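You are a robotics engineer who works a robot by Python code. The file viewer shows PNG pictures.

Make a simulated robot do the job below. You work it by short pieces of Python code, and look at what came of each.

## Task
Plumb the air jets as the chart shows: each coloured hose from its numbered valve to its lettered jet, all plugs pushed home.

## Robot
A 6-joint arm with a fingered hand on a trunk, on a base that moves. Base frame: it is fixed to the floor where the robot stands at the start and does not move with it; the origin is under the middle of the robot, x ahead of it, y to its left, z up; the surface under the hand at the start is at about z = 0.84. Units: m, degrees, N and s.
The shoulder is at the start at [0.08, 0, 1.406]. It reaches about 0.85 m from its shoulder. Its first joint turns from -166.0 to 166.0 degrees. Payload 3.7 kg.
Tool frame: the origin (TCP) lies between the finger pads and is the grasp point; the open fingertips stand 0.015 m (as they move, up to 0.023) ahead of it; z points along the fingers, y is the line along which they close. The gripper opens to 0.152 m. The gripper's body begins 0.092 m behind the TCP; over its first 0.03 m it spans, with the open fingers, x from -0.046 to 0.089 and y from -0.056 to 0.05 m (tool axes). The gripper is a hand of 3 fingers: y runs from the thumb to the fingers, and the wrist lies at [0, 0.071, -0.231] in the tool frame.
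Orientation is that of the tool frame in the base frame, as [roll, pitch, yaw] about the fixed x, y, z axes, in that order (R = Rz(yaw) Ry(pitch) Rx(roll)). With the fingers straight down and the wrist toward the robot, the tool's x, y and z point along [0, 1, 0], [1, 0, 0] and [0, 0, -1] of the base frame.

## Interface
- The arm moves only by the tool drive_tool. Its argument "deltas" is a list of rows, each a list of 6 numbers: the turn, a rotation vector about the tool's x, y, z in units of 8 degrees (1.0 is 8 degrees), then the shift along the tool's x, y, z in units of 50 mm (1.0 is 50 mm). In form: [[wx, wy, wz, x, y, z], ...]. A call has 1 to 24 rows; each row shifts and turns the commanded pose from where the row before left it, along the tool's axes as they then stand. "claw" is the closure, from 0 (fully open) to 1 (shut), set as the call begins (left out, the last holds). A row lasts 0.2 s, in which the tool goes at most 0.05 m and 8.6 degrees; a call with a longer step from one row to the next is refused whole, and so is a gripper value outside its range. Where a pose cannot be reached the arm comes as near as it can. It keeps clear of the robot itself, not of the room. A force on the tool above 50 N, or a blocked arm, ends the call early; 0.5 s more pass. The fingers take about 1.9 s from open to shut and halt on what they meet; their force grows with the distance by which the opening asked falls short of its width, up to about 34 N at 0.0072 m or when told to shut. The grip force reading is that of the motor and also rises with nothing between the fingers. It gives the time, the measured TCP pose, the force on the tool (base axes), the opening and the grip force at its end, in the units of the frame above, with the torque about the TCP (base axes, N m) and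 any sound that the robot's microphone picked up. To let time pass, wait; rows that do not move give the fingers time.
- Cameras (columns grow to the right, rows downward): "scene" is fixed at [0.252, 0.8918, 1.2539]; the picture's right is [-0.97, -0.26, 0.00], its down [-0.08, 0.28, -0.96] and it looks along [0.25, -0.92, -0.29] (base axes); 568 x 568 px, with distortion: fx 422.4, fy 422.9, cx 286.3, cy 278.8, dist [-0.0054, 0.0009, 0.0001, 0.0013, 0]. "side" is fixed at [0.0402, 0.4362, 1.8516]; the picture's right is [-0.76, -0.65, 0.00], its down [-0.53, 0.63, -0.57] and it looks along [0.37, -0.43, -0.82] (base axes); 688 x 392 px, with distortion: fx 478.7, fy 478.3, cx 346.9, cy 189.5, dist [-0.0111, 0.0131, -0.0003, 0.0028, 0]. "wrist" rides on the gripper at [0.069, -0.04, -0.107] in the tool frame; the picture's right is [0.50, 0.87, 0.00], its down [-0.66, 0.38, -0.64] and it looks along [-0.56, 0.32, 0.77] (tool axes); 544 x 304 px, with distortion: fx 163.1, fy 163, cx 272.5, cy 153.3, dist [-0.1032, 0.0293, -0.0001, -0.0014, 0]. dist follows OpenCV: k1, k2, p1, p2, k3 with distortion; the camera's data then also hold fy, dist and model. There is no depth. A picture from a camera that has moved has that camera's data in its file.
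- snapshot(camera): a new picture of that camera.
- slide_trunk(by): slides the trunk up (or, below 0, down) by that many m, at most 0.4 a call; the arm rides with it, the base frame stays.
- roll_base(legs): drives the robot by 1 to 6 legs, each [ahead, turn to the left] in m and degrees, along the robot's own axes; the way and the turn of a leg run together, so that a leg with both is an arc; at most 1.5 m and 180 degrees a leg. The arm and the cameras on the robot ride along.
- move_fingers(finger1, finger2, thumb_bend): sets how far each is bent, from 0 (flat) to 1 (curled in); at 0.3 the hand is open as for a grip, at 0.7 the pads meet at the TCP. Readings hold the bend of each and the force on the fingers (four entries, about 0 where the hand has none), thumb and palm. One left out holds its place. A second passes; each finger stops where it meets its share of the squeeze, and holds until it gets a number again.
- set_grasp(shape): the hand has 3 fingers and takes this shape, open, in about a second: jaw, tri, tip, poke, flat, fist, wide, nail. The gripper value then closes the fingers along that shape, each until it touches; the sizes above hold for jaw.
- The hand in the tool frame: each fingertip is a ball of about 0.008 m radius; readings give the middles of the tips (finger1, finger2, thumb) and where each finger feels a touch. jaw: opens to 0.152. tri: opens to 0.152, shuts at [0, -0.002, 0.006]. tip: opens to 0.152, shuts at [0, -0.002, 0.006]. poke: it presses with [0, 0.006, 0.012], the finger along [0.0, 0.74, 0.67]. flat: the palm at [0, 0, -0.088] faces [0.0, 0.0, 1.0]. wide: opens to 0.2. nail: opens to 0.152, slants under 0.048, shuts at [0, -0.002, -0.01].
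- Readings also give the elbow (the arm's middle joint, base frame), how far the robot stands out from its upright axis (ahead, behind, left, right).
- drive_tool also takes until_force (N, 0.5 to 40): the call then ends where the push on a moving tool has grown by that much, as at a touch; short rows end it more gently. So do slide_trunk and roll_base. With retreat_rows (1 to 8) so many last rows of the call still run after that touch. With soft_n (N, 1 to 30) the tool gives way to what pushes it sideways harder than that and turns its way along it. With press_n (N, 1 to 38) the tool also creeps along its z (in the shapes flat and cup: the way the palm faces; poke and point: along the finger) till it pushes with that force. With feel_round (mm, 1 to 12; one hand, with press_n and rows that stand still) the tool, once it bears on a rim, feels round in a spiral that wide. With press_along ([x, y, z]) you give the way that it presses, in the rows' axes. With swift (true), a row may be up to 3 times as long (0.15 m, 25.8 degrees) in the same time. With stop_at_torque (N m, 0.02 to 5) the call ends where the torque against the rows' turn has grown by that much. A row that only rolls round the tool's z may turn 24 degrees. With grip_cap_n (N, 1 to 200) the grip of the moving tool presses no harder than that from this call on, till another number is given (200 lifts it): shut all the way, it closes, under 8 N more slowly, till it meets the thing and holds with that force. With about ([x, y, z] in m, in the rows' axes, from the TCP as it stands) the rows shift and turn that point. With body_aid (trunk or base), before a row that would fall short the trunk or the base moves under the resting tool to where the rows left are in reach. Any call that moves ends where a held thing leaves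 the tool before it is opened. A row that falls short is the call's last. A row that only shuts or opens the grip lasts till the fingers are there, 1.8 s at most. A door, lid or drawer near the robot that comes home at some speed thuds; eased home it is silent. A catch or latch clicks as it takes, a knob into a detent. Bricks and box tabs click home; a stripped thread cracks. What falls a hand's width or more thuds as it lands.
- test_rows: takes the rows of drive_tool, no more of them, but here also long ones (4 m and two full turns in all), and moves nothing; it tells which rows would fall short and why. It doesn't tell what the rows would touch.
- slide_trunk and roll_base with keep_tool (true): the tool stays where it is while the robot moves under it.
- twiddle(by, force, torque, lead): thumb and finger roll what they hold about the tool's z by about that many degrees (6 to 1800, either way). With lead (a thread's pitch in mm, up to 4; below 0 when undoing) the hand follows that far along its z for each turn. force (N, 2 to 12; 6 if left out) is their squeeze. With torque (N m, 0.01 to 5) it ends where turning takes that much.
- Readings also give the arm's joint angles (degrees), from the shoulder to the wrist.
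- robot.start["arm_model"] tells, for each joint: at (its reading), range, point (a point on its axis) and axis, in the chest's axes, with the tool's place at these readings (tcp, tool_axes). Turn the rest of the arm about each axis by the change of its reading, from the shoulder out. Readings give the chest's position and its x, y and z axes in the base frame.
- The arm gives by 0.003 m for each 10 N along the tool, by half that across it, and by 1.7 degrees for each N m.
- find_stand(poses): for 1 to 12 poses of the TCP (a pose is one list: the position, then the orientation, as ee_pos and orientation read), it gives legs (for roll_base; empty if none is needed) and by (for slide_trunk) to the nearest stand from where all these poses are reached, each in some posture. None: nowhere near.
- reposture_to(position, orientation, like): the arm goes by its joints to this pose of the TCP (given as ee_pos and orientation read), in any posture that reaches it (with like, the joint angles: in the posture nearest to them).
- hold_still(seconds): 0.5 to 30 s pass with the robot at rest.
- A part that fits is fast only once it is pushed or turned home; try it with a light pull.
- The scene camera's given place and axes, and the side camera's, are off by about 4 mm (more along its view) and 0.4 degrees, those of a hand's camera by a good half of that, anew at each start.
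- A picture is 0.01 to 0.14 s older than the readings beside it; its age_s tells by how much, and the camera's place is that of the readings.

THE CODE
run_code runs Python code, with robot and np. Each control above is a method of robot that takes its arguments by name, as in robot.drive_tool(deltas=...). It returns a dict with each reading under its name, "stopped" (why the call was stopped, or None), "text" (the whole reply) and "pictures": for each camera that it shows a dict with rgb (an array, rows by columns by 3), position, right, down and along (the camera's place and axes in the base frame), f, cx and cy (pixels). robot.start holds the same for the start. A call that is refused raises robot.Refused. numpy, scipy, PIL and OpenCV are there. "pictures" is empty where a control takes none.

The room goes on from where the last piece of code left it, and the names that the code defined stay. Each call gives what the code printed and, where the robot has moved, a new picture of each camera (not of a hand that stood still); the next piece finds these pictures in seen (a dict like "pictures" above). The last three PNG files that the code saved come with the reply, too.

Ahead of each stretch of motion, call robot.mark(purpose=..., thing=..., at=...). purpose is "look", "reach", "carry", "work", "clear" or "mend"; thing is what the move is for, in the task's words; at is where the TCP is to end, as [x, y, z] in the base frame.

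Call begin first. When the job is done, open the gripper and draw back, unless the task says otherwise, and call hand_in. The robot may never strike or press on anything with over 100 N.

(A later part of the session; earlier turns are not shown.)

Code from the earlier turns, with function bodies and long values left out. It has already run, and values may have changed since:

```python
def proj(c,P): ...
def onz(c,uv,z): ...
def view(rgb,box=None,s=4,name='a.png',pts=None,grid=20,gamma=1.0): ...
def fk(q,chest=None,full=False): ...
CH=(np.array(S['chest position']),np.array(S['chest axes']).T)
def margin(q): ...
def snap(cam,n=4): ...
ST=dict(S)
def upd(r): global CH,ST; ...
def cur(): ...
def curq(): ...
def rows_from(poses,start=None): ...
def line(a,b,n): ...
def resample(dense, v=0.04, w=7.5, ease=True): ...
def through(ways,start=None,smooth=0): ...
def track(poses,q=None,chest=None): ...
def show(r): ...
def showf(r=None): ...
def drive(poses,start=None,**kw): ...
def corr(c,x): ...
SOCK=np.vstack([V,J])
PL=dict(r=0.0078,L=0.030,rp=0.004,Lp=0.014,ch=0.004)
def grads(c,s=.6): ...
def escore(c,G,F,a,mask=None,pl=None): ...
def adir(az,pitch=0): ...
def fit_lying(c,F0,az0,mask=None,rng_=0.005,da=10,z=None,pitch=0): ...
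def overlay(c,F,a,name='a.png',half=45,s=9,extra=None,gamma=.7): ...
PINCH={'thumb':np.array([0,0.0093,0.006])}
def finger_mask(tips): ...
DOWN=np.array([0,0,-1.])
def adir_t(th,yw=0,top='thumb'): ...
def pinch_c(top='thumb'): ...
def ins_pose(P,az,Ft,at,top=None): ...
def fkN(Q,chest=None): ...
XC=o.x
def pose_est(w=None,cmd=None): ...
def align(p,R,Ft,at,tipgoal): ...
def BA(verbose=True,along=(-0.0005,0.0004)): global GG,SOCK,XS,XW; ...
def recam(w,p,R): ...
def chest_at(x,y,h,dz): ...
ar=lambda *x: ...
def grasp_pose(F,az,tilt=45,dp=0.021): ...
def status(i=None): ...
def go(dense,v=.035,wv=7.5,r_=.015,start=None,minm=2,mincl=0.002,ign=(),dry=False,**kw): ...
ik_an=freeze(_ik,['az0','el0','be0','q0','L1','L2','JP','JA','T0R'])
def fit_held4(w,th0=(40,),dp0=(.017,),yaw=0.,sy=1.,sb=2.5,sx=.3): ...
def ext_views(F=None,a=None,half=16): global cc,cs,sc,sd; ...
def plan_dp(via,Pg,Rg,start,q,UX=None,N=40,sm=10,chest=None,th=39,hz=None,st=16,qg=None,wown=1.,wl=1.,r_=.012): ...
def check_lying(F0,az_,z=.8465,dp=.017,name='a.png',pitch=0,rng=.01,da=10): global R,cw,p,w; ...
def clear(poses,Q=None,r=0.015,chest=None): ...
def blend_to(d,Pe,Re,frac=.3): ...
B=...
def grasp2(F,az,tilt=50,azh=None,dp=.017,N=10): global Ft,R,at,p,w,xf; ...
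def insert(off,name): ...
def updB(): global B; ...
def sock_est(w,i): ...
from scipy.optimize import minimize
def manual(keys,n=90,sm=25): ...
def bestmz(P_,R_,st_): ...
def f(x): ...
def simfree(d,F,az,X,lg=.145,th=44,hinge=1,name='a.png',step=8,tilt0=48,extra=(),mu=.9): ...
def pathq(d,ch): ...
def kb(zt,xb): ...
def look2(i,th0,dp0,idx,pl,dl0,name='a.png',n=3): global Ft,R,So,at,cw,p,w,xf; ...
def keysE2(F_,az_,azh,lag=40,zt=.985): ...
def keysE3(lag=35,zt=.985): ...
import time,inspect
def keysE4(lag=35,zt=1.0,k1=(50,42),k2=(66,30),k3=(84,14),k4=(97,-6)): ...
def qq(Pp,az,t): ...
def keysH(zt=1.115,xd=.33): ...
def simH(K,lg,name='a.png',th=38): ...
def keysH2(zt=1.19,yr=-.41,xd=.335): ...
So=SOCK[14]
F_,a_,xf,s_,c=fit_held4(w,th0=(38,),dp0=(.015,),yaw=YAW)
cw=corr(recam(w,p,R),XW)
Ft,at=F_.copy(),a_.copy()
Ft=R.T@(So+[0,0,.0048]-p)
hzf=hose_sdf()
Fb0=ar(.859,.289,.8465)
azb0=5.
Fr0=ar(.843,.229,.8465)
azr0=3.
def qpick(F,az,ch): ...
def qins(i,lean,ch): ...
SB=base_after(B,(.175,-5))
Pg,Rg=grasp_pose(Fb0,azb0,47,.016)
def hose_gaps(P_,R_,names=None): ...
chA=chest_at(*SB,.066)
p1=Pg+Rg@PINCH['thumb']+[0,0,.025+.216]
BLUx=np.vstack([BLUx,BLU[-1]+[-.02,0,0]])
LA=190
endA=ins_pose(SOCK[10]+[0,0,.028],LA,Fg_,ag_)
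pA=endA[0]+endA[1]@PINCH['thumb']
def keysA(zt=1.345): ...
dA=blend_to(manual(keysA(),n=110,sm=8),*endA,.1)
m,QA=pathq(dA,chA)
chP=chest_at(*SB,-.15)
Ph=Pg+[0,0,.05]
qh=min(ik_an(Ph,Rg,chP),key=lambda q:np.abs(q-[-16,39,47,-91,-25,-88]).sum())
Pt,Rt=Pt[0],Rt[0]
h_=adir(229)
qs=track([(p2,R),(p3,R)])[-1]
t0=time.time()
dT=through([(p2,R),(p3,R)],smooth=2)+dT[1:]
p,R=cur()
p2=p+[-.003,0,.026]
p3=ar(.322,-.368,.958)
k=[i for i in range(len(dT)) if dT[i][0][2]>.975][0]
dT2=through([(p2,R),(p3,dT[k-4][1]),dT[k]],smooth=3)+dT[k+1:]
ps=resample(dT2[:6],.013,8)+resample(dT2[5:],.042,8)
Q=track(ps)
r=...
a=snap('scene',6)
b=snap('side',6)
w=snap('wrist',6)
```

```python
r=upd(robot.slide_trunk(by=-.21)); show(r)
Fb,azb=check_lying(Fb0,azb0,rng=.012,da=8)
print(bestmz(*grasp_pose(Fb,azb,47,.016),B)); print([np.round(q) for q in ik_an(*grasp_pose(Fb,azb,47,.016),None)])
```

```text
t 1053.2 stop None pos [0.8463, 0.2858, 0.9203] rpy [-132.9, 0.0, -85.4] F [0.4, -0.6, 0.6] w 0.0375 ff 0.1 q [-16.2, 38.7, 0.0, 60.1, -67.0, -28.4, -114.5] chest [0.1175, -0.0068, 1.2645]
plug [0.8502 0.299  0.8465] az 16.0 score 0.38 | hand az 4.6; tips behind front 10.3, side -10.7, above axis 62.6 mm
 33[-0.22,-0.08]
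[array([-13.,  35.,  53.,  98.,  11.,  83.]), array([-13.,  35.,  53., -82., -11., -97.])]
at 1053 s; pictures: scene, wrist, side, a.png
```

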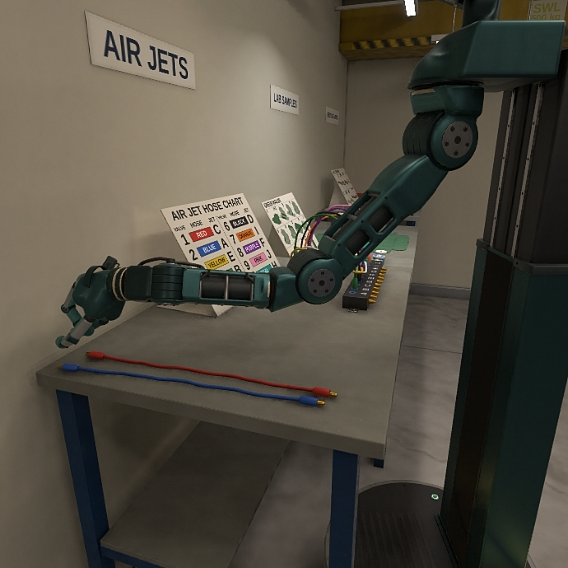

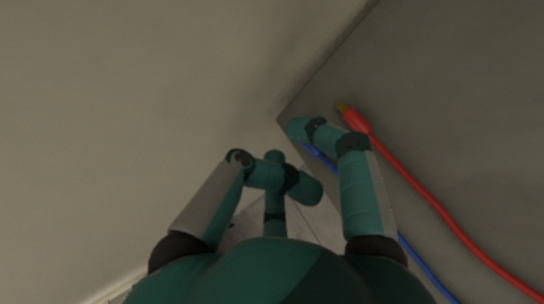

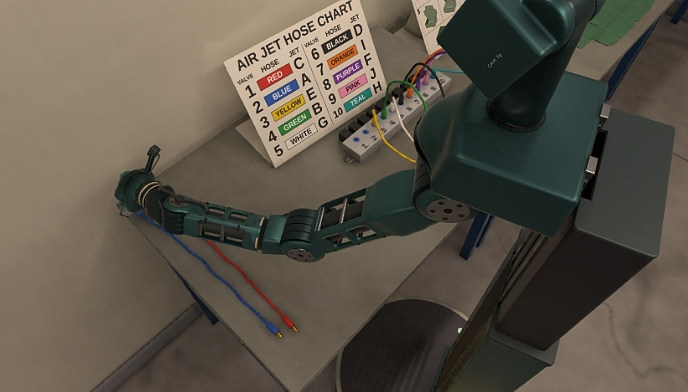

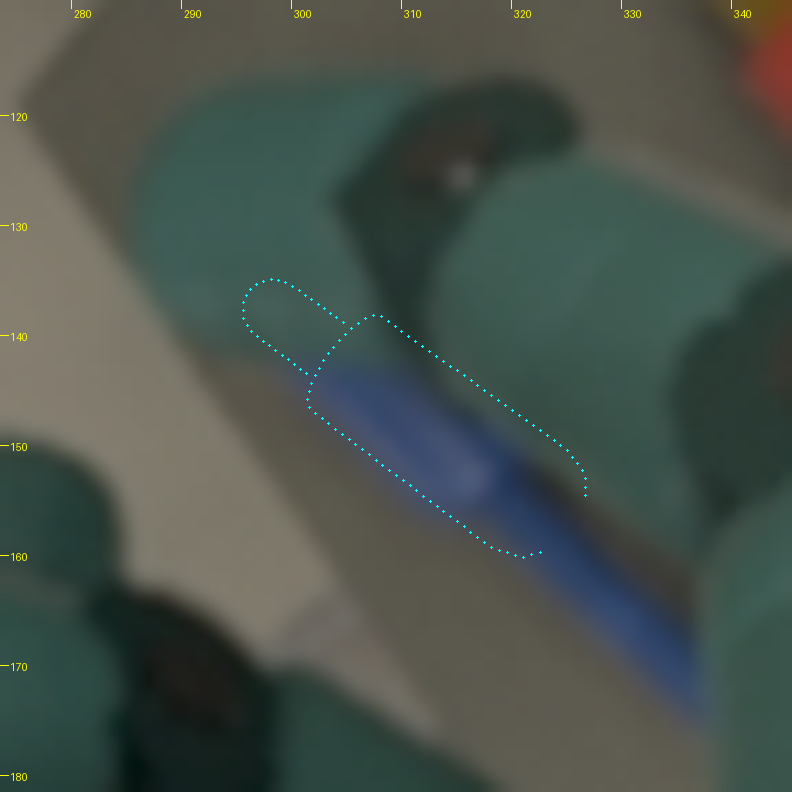

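```python
bk=onz(cw,(316.3,153.2),.8465); h2=onz(cw,(335,171.5),.843); print(np.round(bk,4),np.round(h2,4),np.degrees(np.arctan2(*(bk-h2)[1::-1])))
Fr,azr,s_=fit_lying(cw,Fr0+[.004,.004,0],azr0,finger_mask(ST['fingertips']),.012,8); print('red',np.round(Fr,4),azr,s_)
azb=5.; Fb=bk+adir(azb)*.028; print(Fb)
Pg,Rg=grasp_pose(Fb,azb,47,.016)
r=go(through([(Pg+[0,0,.026],Rg)],start=(p,R)),.02,5,start=(p,R))
Fb,azb=check_lying(Fb,azb,rng=.008,da=6)
```

```text
[0.8313 0.296  0.8465] [0.8017 0.2933 0.843 ] 5.180026228253674
red [0.8426 0.2403 0.8465] 1.310889373905672 0.6514669533067637
[0.8592 0.2985 0.8465]
rows 2 margin 48.0 step 10.3 q3min 50 {'table': (0.024, 1, 0)} qend [-17.  40.  50. -84. -27. -96.]
t 1054.2 stop None pos [0.843, 0.2961, 0.8818] rpy [-132.8, 0.0, -85.0] F [-0.7, 0.2, -0.1] w 0.0376 ff 0.1 q [-17.2, 39.7, 0.0, 50.0, -84.2, -26.7, -95.1] chest [0.1176, -0.0069, 1.2644]
plug [0.8575 0.2986 0.8465] az 7.0 score 0.44 | hand az 5.0; tips behind front 17.8, side -0.2, above axis 24.8 mm
at 1054 s; pictures: scene, wrist, side, a.png
```

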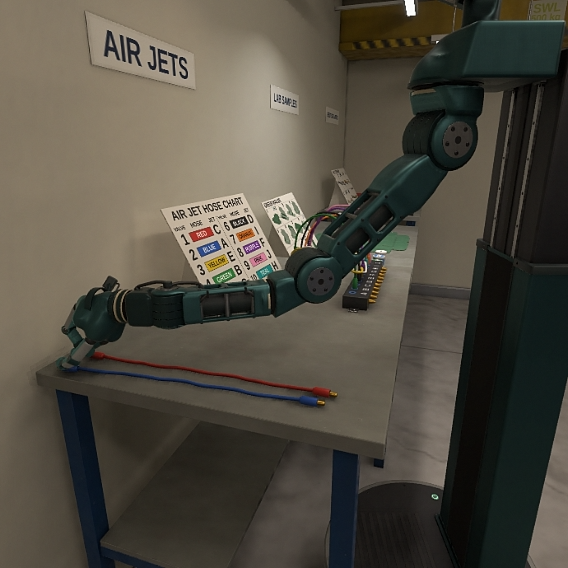

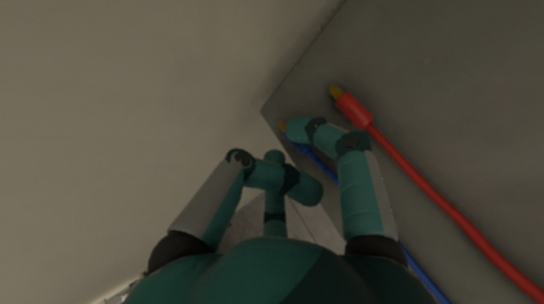

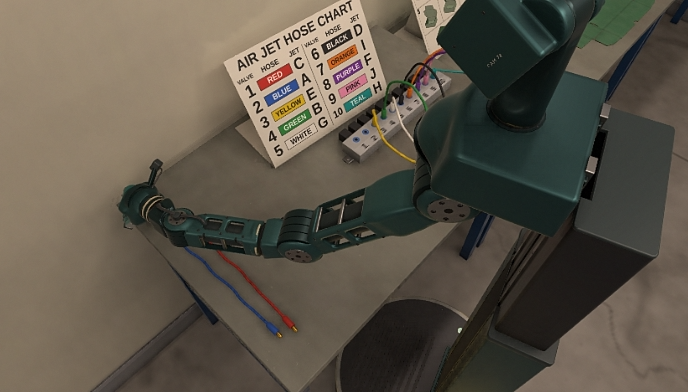

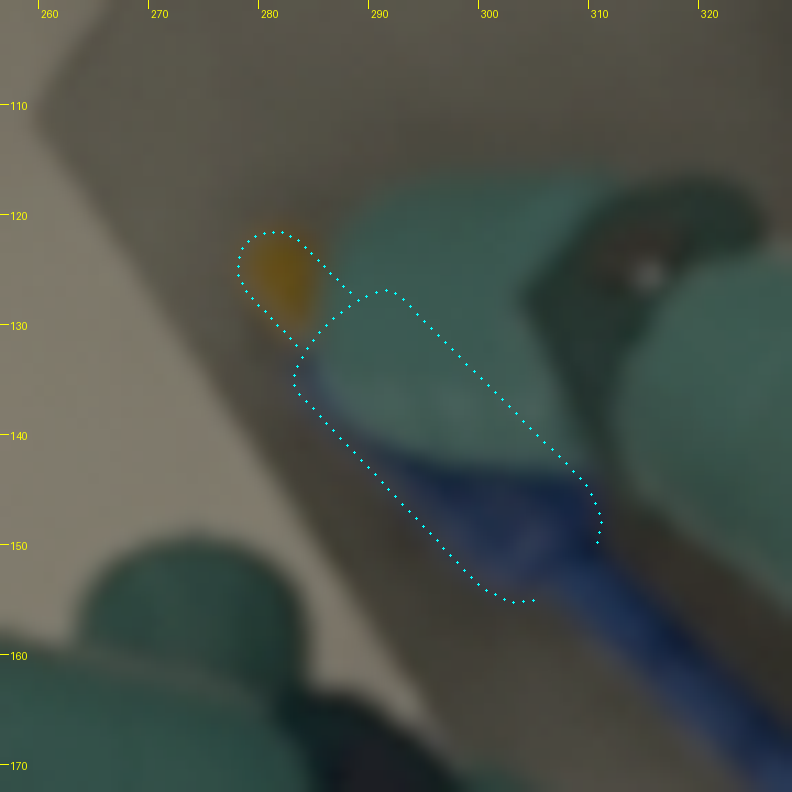

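```python
E_=np.array([onz(cw,u,.84) for u in [(259.5,111),(269,126.5),(280,143.5),(294,165)]]); print(np.round(E_,4))
Pg,Rg=grasp_pose(Fb,6,47,.016); print([np.round(Pg+Rg@np.array(t),4) for t in ST['fingertips']])
Fr,azr,s_=fit_lying(cw,Fr,azr,finger_mask(ST['fingertips']),.006,5); print('red',np.round(Fr,4),azr,s_)
```

```text
[[0.9062 0.3158 0.84  ]
 [0.8826 0.3179 0.84  ]
 [0.858  0.3194 0.84  ]
 [0.829  0.321  0.84  ]]
[array([0.8406, 0.2795, 0.8459]), array([0.8362, 0.3139, 0.8459]), array([0.7921, 0.2911, 0.8627])]
red [0.8427 0.2404 0.8465] 1.6825278130788728 0.7178445546079577
at 1054 s; pictures: none, as the robot has not moved
```

```python
YAW=0.
robot.mark(purpose='reach',thing='blue hose, far plug',at=[float(v) for v in Pg])
r=grasp2(Fb+[0,-.0005,0],6.,48,dp=.016,N=9)
```

```text
rows 2 margin 42.6 step 7.5 q3min 44 {'table': (0.002, 1, 0)} qend [-17.  40.  45. -97. -25. -81.]
t 1055.5 stop None pos [0.8426, 0.2981, 0.8603] rpy [-132.2, 0.0, -84.3] F [0.5, 0.0, -0.7] w 0.0376 ff 0.1 q [-17.1, 39.9, 0.0, 44.5, -96.2, -25.7, -82.0] chest [0.1178, -0.0067, 1.2644]
t 1056.8 stop None pos [0.8407, 0.2978, 0.8599] rpy [-131.9, 0.1, -84.2] F [-2.2, -1.4, 9.6] w 0.0377 ff 4.8 q [-17.1, 40.8, 0.0, 41.8, -100.6, -26.2, -77.2] chest [0.1164, -0.0098, 1.2641]
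bend [0.65, 0.65, 1.0] forces [4.9, 4.8, 0.0, 0.0, 0.1, 0.0] tips [[0.0154, 0.0096, 0.0062], [-0.0161, 0.0092, 0.0059], [-0.0001, 0.0288, -0.0397]] {'touch': [[0.015, 0.0152, 0.013], [-0.0181, 0.0159, 0.0109], None]}
plug [0.858  0.3001 0.8465] az 7.3 score 0.53 | hand az 5.6; tips behind front 18.3, side -0.3, above axis 2.6 mm
bend [0.68, 0.67, 1.0] forces [11.6, 17.3, 0.1, 0.1, 0.1, 0.0] tips [[0.0118, 0.007, 0.0052], [-0.0133, 0.0069, 0.0048], [-0.0001, 0.0288, -0.0397]] {'touch': [[0.0057, 0.0072, 0.0046], [-0.0103, 0.0107, 0.0076], None]}
[39.5 16.3 -0.9 -1.  -0.1] 0.5
at 1058 s; pictures: scene, wrist, side, b.png, a.png
```

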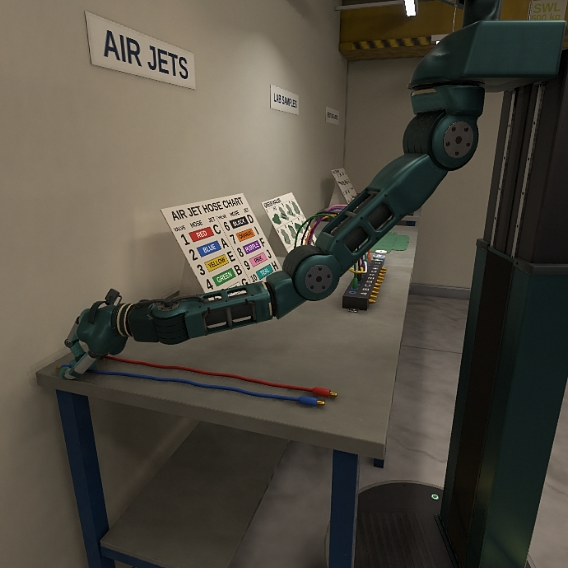

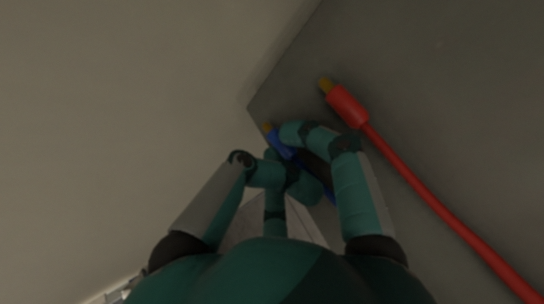

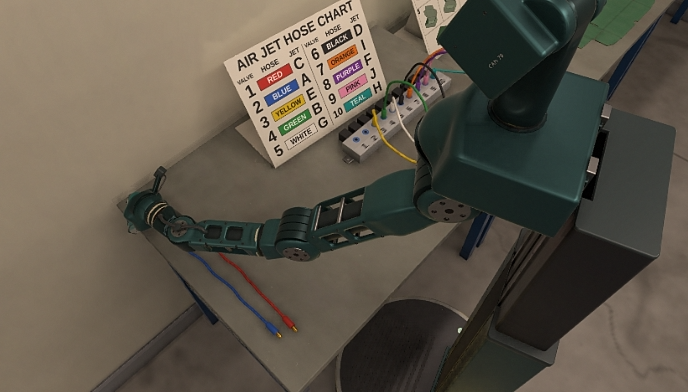

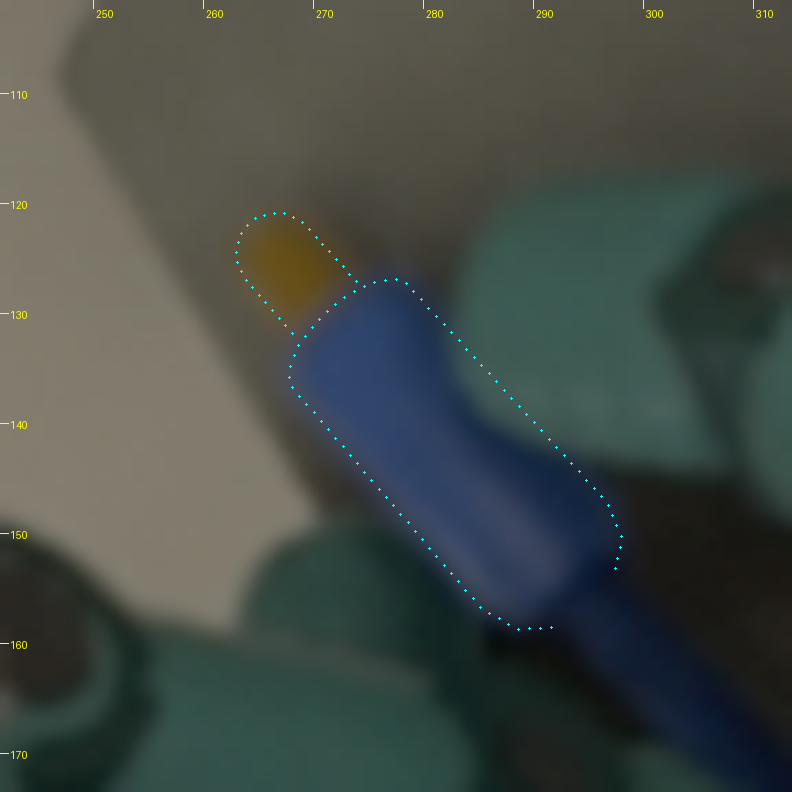

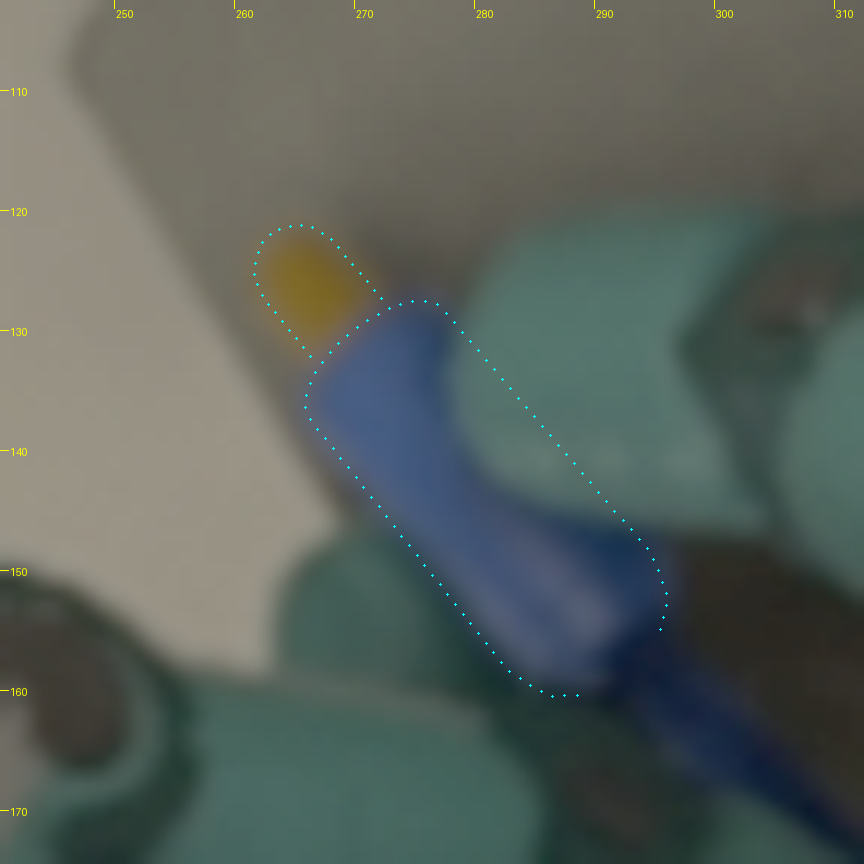

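```python
p,R=cur(); up_=1.4057+.066-CH[0][2]; print(up_); updB()
chA=chest_at(*B,.066); p1=p+R@PINCH['thumb']+[0,0,up_-.003]
Fg_=ar(0,.0067,.0055)+adir_t(43)*.016+adir_t(133)*-.002; ag_=adir_t(43)
endA=ins_pose(SOCK[10]+[0,0,.028],LA,Fg_,ag_); pA=endA[0]+endA[1]@PINCH['thumb']
def keysA(zt=1.345):
    return [(p1,5.8,48),(ar(.815,.295,1.22),4,63),(ar(.79,.265,zt-.008),-4,74),(ar(.755,.168,zt),-32,72),(ar(.69,.05,1.26),-60,58),(ar(.585,-.055,1.125),-73,34),(ar(.475,-.125,1.005),-94,-2),(ar(.39,-.165,.955),-130,-32),(pA+[-.003,.016,.018],-158,-42),(pA,LA-360,-43)]
dA=blend_to(manual(keysA(),n=110,sm=8),*endA,.1); m,QA=pathq(dA,chA); print(m,np.round(QA[0]),np.round(curq()),clear(dA,QA,.016,chA))
o=simfree(dA,Fb,6,BLUx+[0,.009,0],lg=.14,th=42,step=6,name=None)
ps1=resample(dA[:66],.045,8.2); ps2=resample(dA[65:],.045,8.2); print(len(ps1),len(ps2),np.abs(np.diff(track(ps1+ps2,QA[0],chA),axis=0)).max(0))
def qlook(i,th0,dp0,name='a.png',n=2):
    global w,Ft,at,p,R,So,xf,obs_,sc_,cq
    w=snap('wrist',n); Ft,at,xf,sc_,cq=fit_held4(w,th0=th0,dp0=dp0,yaw=YAW,sy=4.); p,R,So,obs_,cw_=sock_est(w,i); tip=p+R@(Ft+at*PL['Lp']); ax=np.degrees((R@at)[:2])
    print('t',ST['time_s'],'fit',np.round(xf,1),round(sc_,2),'rings',np.round((So-SOCK[i])*1000,1),obs_,'| tip-socket mm',np.round((tip-So)*1000,1),'axis deg',np.round(ax,1))
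    return tip-So,ax,cw_
def quick_insert(i,name,th0=(44,),dp0=(.016,),lk=None):
    lk=lk or qlook; o_,ax,cw_=lk(i,th0,dp0); overlay(cq,Ft,at,'b.png',half=36,s=11,gamma=.55,extra=proj(cw_,So))
    if sc_<.38 or np.linalg.norm(So-SOCK[i])>.005 or xf[2]<-4.5 or not 30<xf[0]<56 or not 11<xf[1]<22 or np.abs(o_[:2]).max()>.009: print('STOP 1'); return None
    P2,R2=align(p,R,Ft,at,So+[0,0,.004]); r=drive(line((p,R),(P2,R2),3)+[(P2,R2)],start=(p,R),until_force=3)
    o_,ax,cw_=lk(i,(xf[0]+1,),(xf[1]/1e3,)); overlay(cq,Ft,at,'c.png',half=36,s=11,gamma=.55,extra=proj(cw_,So))
    if sc_<.38 or np.linalg.norm(So-SOCK[i])>.005 or np.abs(o_[:2]).max()>.0025 or np.abs(ax).max()>6 or not .001<o_[2]<.008: print('STOP 2'); return None
    return insert(o_[:2],name)
t0=time.time(); fit_held4(w,th0=(40,),dp0=(.016,),yaw=0,sy=4.); print(time.time()-t0)
```

```text
0.20819999999999994
base [ 0.117 -0.008 14.377]
3.6292644002319605 [ -17.   41.   41. -102.  -26.  -76.] [ -17.   41.   42. -101.  -26.  -77.] {'jet': (0.0348, 109, 0), 'plugs': (0.0113, 109, 4)}
0.14 kap [3, 8, 10, 11, 12, 12, 14, 15, 14, 15, 16, 16, 15, 10, 9, 10, 11, 12, 12, 21, 20, 15] side [0, 0, 0, 0, 0, 0, 0, 0, 0, 0, 0, 0, 0, 0, 1, 2, 3, 3, 1, 0, 6, 15] tail [0.596 0.111 0.847] az 54 plug az 54 red gap 0.006
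18 19 [ 7.6521  3.7388 12.4555  9.1824  6.8257 12.3133]
0.3570671081542969
at 1058 s; pictures: none, as the robot has not moved
```

```python
robot.mark(purpose='carry',thing='blue hose plug to jet A',at=[float(v) for v in endA[0]])
def heldok(): 
    ok=min(ST['finger forces'][:2])>4 and ST['fingertips'][0][0]-ST['fingertips'][1][0]>.019 and not ST['stopped']; print('t',ST['time_s'],ST['finger forces'][:2],ST['touch'] if 'touch' in ST else None); return ok
r=upd(robot.slide_trunk(by=float(up_))); show(r); r_=None
if heldok():
    r=drive(ps1)
    if heldok():
        r=drive(ps2)
        if heldok(): r_=quick_insert(10,'blue plug into jet A',(43,),(.016,))
print(None if r_ is None else r_.get('heard'))
```

```text
t 1060.8 stop None pos [0.8421, 0.2972, 1.0612] rpy [-132.3, 0.0, -84.3] F [-1.0, 0.6, -0.9] w 0.0365 ff 8.4 q [-17.1, 40.5, 0.0, 42.2, -99.8, -26.0, -78.0] chest [0.1171, -0.0071, 1.4684]
t 1060.8 [8.8, 8.5] [[0.0053, 0.0059, 0.0051], [-0.0091, 0.0088, 0.0067], None]
t 1065.0 stop None pos [0.624, -0.0233, 1.1826] rpy [-137.8, 0.2, -158.3] F [0.3, -0.9, -1.0] w 0.0365 ff 8.7 q [-9.7, 22.0, 0.0, 107.6, -85.4, -96.8, -129.1] chest [0.1171, -0.0068, 1.4684]
t 1065.0 [8.4, 8.2] [[0.0052, 0.0078, 0.0051], [-0.0074, 0.0095, 0.0072], None]
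t 1069.3 stop None pos [0.3514, -0.2108, 0.9185] rpy [137.2, -0.1, 100.1] F [0.4, 0.6, 0.5] w 0.0365 ff 8.4 q [92.2, -8.6, 0.0, 108.3, 2.8, -99.6, -87.4] chest [0.1171, -0.0073, 1.4684]
t 1069.3 [8.5, 8.2] [[0.0042, 0.0071, 0.0048], [-0.0075, 0.0083, 0.0067], None]
t 1069.3 fit [50.1 16.8 -1.  -4.6 -0.1] 0.54 rings [ 0.   2.4 -0.9] [('A', 0.93), ('C', 0.83)] | tip-socket mm [-7.5 -5.3 13.9] axis deg [-6.5 -5.7]
t 1071.3 stop None pos [0.356, -0.2096, 0.9072] rpy [129.6, -4.2, 100.1] F [-0.2, 0.5, 1.4] w 0.0365 ff 8.2 q [97.4, -6.4, 0.0, 100.2, 10.2, -98.4, -91.5] chest [0.1168, -0.0069, 1.4684]
t 1071.3 fit [50.8 16.8 -1.4 -5.3 -0.1] 0.52 rings [ 0.2  2.4 -0.5] [('A', 0.8)] | tip-socket mm [ 0.5 -1.   3.6] axis deg [-0.3 -1.2]
t 1073.4 stop stopped in row 7: the force on the tool changed by as much as was asked; the commanded pose now lies on the row's line, as far along as the tool got F [0.2, 1.1, 3.6] T [-0.11, 0.0, -0.01] ff [7.3, 6.7, 0.1] heard None | front gap [ 0.1  1.4 12.1] touch [ 1.8  2.1 27.1] tipsx [ 10.8 -12.1]
NOT IN THE BORE 0.012059752172760119
bend [0.69, 0.68, 1.0] forces [7.3, 6.7, 0.1, 0.0, 0.0, 0.0] tips [[0.0108, 0.0063, 0.0042], [-0.0121, 0.0066, 0.005], [-0.0005, 0.0279, -0.0405]] {'touch': [[0.0048, 0.008, 0.01], [-0.0065, 0.0074, 0.0071], None]}
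None
at 1074 s; pictures: scene, wrist, side, b.png, c.png, a.png
```

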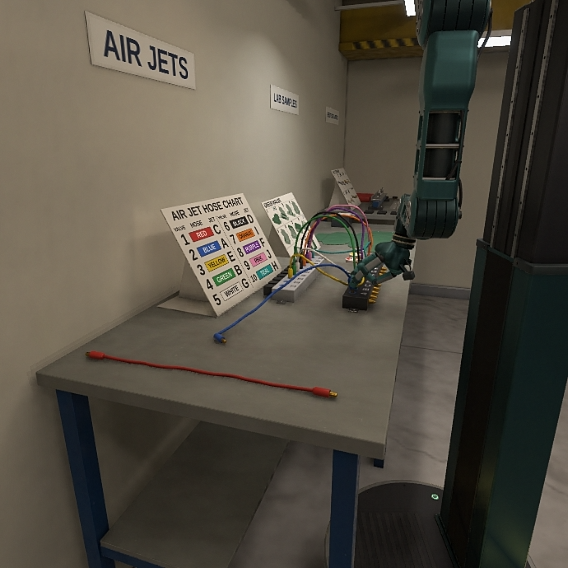

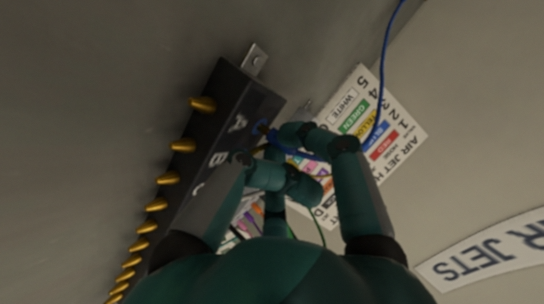

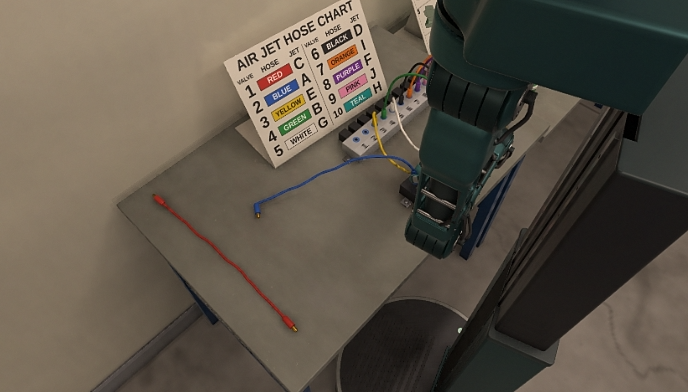

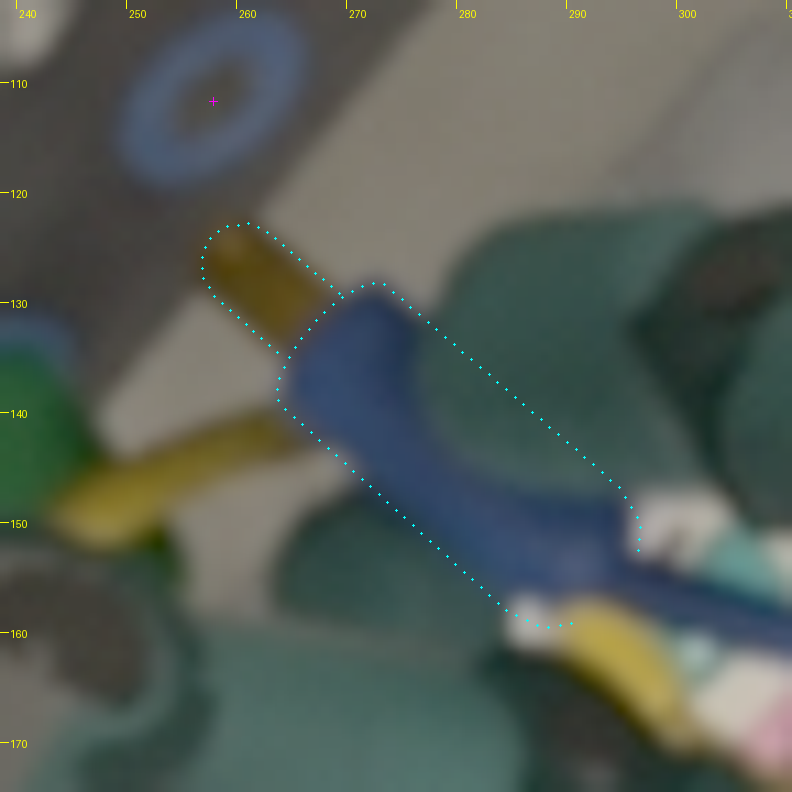

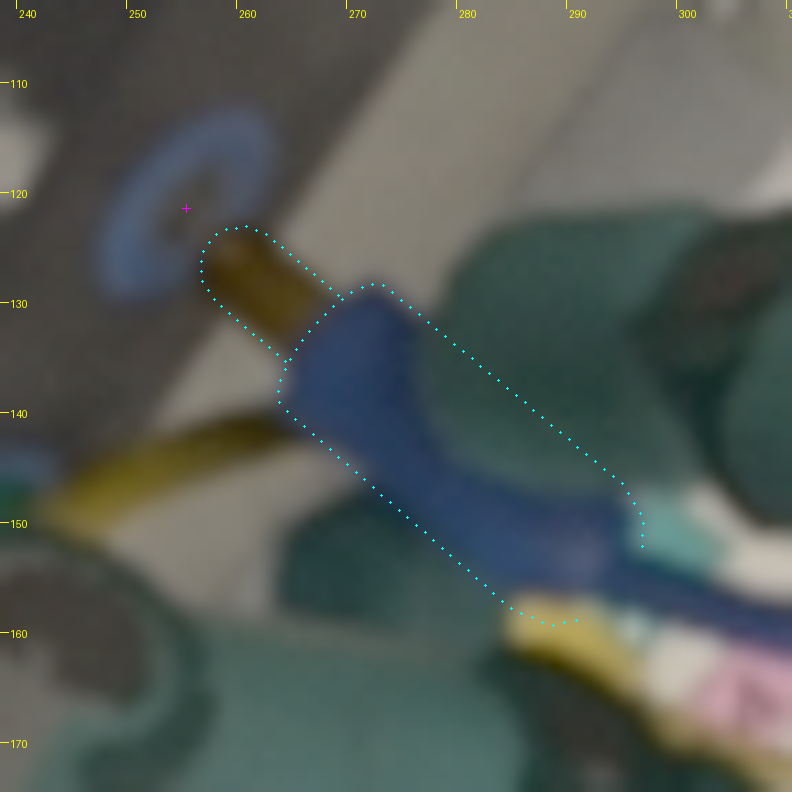

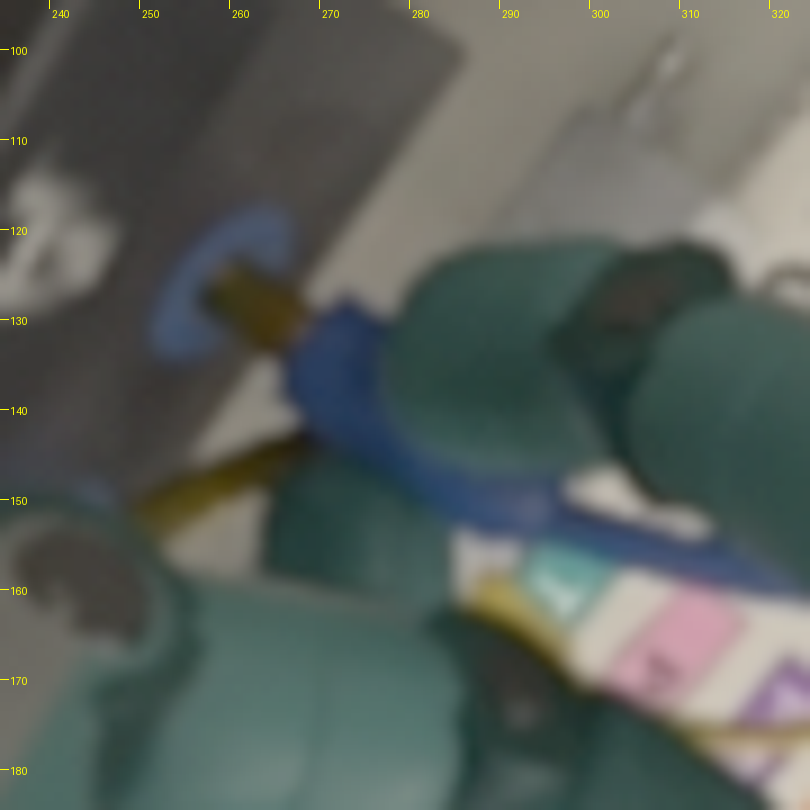

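```python
w=snap('wrist',4); p,R=pose_est(w)
for th0 in (55,65):
  for sy in (3.,10.):
    F2,a2,x2,s_,c=fit_held4(w,th0=(th0,),dp0=(.016,),yaw=-5,sy=sy,sb=4.); print(np.round(x2,1),round(s_,3),'tip-So',np.round((p+R@(F2+a2*PL['Lp'])-So)*1000,1),'axis',np.round(np.degrees((R@a2)[:2]),1))
p_,R_,So2,obs,cw=sock_est(w,10); print(np.round((So2-So)*1000,1),obs)
overlay(c,F2,a2,'a.png',half=36,s=12,gamma=.55,extra=proj(cw,So)); ext_views(p+R@F2,R@a2)
print(np.round((p+R@pinch_c()-So)*1000,1))
```

```text
[53.6 17.1 -6.2 -8.7  0. ] 0.509 tip-So [ 2.3 -0.1 -3. ] axis [-2.5 -4.8]
[ 50.9  18.   -6.8 -11.    0. ] 0.516 tip-So [ 4.6 -1.1 -3.5] axis [ 0.6 -6.6]
[57.6 15.5 -3.9 -3.5  0. ] 0.488 tip-So [-2.4  1.9 -1.5] axis [-7.3 -0.4]
[ 51.7  17.8  -6.8 -10.6   0. ] 0.516 tip-So [ 4.1 -0.9 -3.5] axis [-0.3 -6.3]
[-0.1  0.4 -0.2] [('A', 0.74)]
[-2.3  1.1 28.8]
at 1074 s; pictures: a.png, b.png
```

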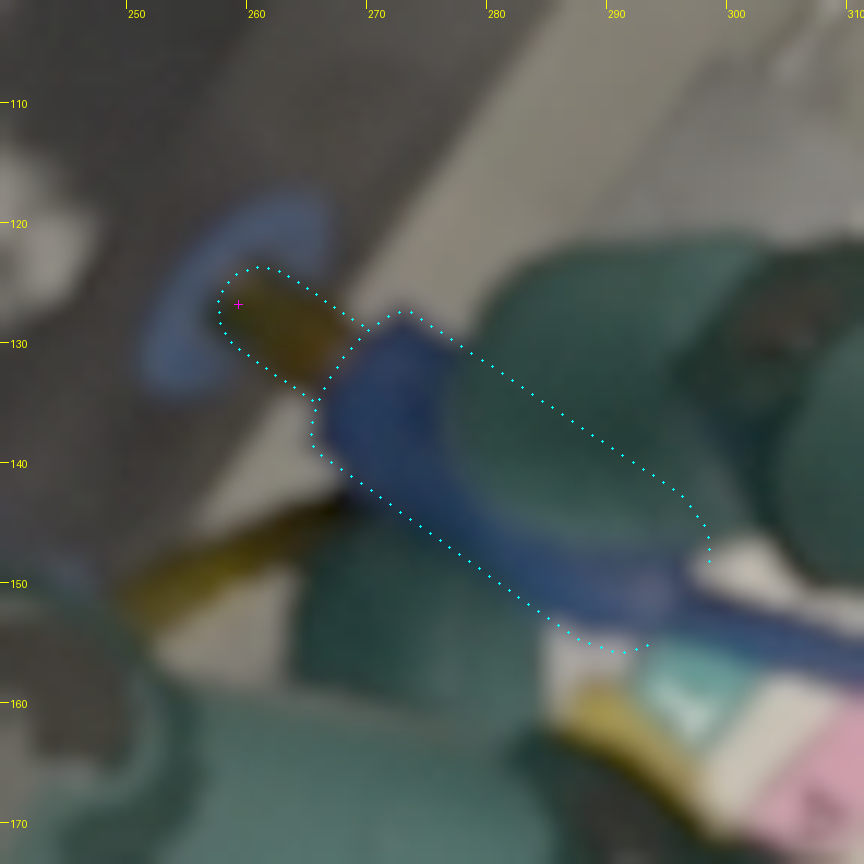

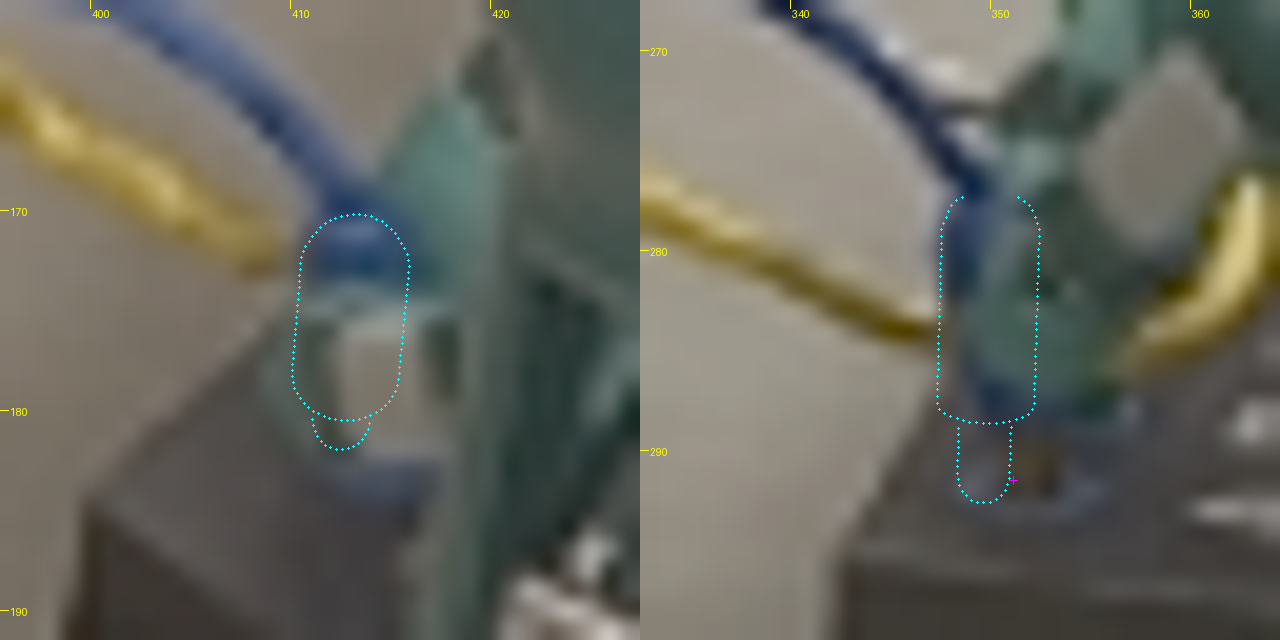

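```python
mk=finger_mask(ST['fingertips']); G=grads(cw); So=(So+So2)/2
def un(x):
    a=ar(np.sin(np.radians(x[0])),np.sin(np.radians(x[1])),0); a[2]=-np.sqrt(1-a@a); tip=So+ar(x[2],x[3],x[4])/1e3; return tip-a*PL['Lp'],a
def f(x): return -escore(cw,G,*un(x),mk)+.02*(x[2]**2+x[3]**2)
rs=[minimize(f,x0,method='Nelder-Mead',options=dict(xatol=.03,fatol=1e-5,initial_simplex=x0+np.vstack([np.zeros(5),np.diag([4,4,.5,.5,1.])]))) for x0 in [np.array([a0,b0,0,0,-2.]) for a0 in (-6,-16) for b0 in (0,-8)]]
for o in rs: print(np.round(o.x,1),round(-o.fun,3))
o=min(rs,key=lambda o:o.fun); Fw_,aw_=un(o.x); overlay(cw,Fw_,aw_,'a.png',half=36,s=12,gamma=.55); ext_views(Fw_,aw_)
pc=p+R@pinch_c(); dd=(pc-Fw_); print('pinch from axis',np.round((dd-aw_*(dd@aw_))*1000,1),'dp',-dd@aw_, 'theta',np.degrees(np.arctan2(-(R.T@aw_)[1],(R.T@aw_)[2])),'yaw',np.degrees(np.arcsin((R.T@aw_)[0])))
```

```text
[-1.8 -6.8  0.1  0.  -1.7] 0.515
[-4.  -5.9  0.1  0.  -2. ] 0.515
[-6.1 -5.   0.1  0.  -2.3] 0.514
[-6.1 -4.9  0.1  0.  -2.3] 0.514
pinch from axis [-3.3 -2.7  0.4] dp 0.015914865466349175 theta 53.322469405862535 yaw -10.774506116753729
at 1074 s; pictures: a.png, b.png
```

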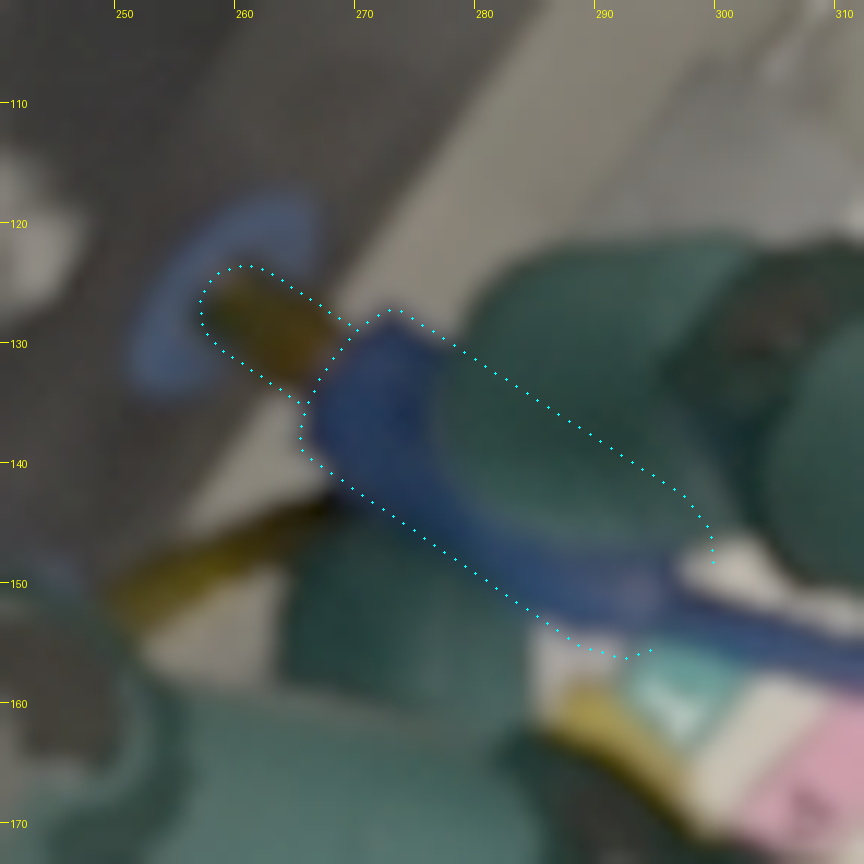

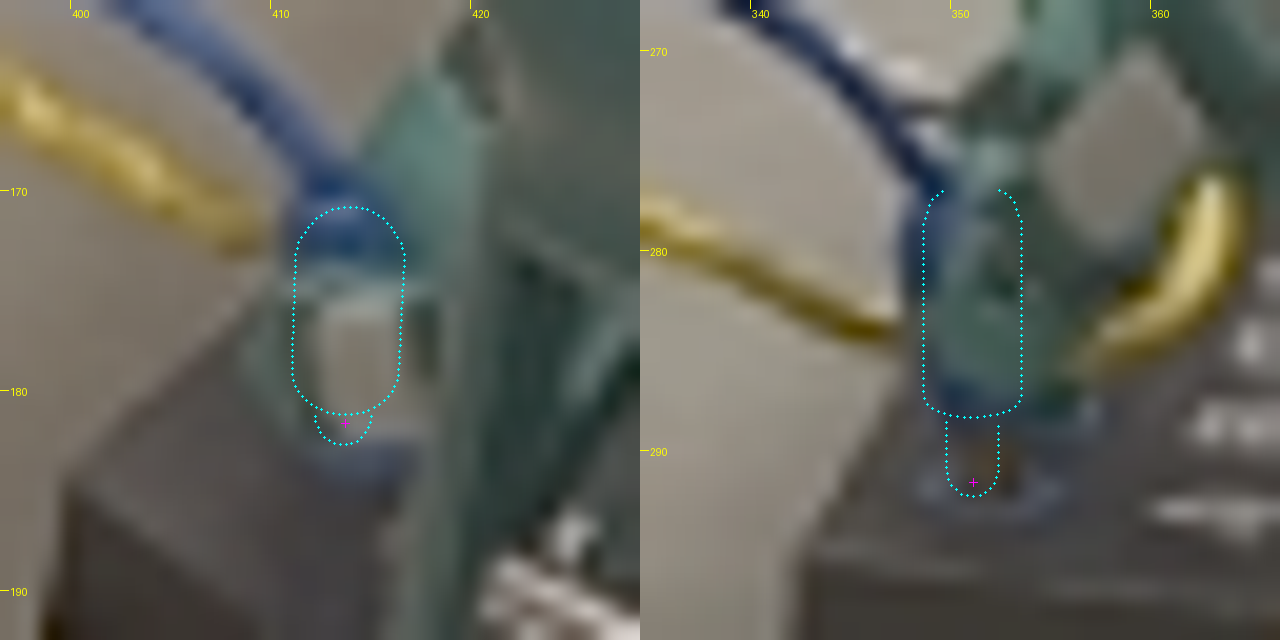

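```python
p,R=cur(); print(ST['finger forces'],ST['force'])
offs=[(-.0026,-.001,-.0004),(-.0050,-.0019,-.0012),(-.0056,-.0021,-.0035),(-.0056,-.0021,-.006),(-.0056,-.0021,-.0085)]
ps=[(p+ar(*o_),R) for o_ in offs]
robot.mark(purpose='work',thing='blue plug into jet A',at=[float(v) for v in ps[-1][0]])
r=upd(robot.drive_tool(deltas=rows_from(ps,(p,R)),until_force=5)); status(); showf()
w=snap('wrist',3); p,R=pose_est(w); cw=corr(recam(w,p,R),XW); print(np.round((p+R@pinch_c()-So)*1000,1))
overlay(cw,So+[0,0,.005],DOWN,'a.png',half=36,s=12,gamma=.55,extra=proj(cw,So)); ext_views(So+[0,0,.005],DOWN)
```

```text
[7.3, 6.7, 0.1, 0.0, 0.0, 0.0] [0.2, 1.1, 3.6]
t 1075.4 stop stopped in row 5: the force on the tool changed by as much as was asked; the commanded pose now lies on the row's line, as far along as the tool got F [0.8, 2.2, -1.3] T [-0.08, 0.01, 0.03] ff [8.7, 9.0, 0.0] heard None | front gap [-5.4 -0.   9. ] touch [-1.   1.5 24. ] tipsx [ 10.8 -11.8]
bend [0.69, 0.68, 1.0] forces [8.7, 9.0, 0.0, 0.0, 0.0, 0.0] tips [[0.0108, 0.0052, 0.0048], [-0.0118, 0.0055, 0.0042], [-0.0005, 0.0279, -0.0405]] {'touch': [[0.0056, 0.0094, 0.011], [-0.0064, 0.0094, 0.0104], None]}
[-7.9 -0.2 24.8]
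at 1076 s; pictures: scene, wrist, side, a.png, b.png
```

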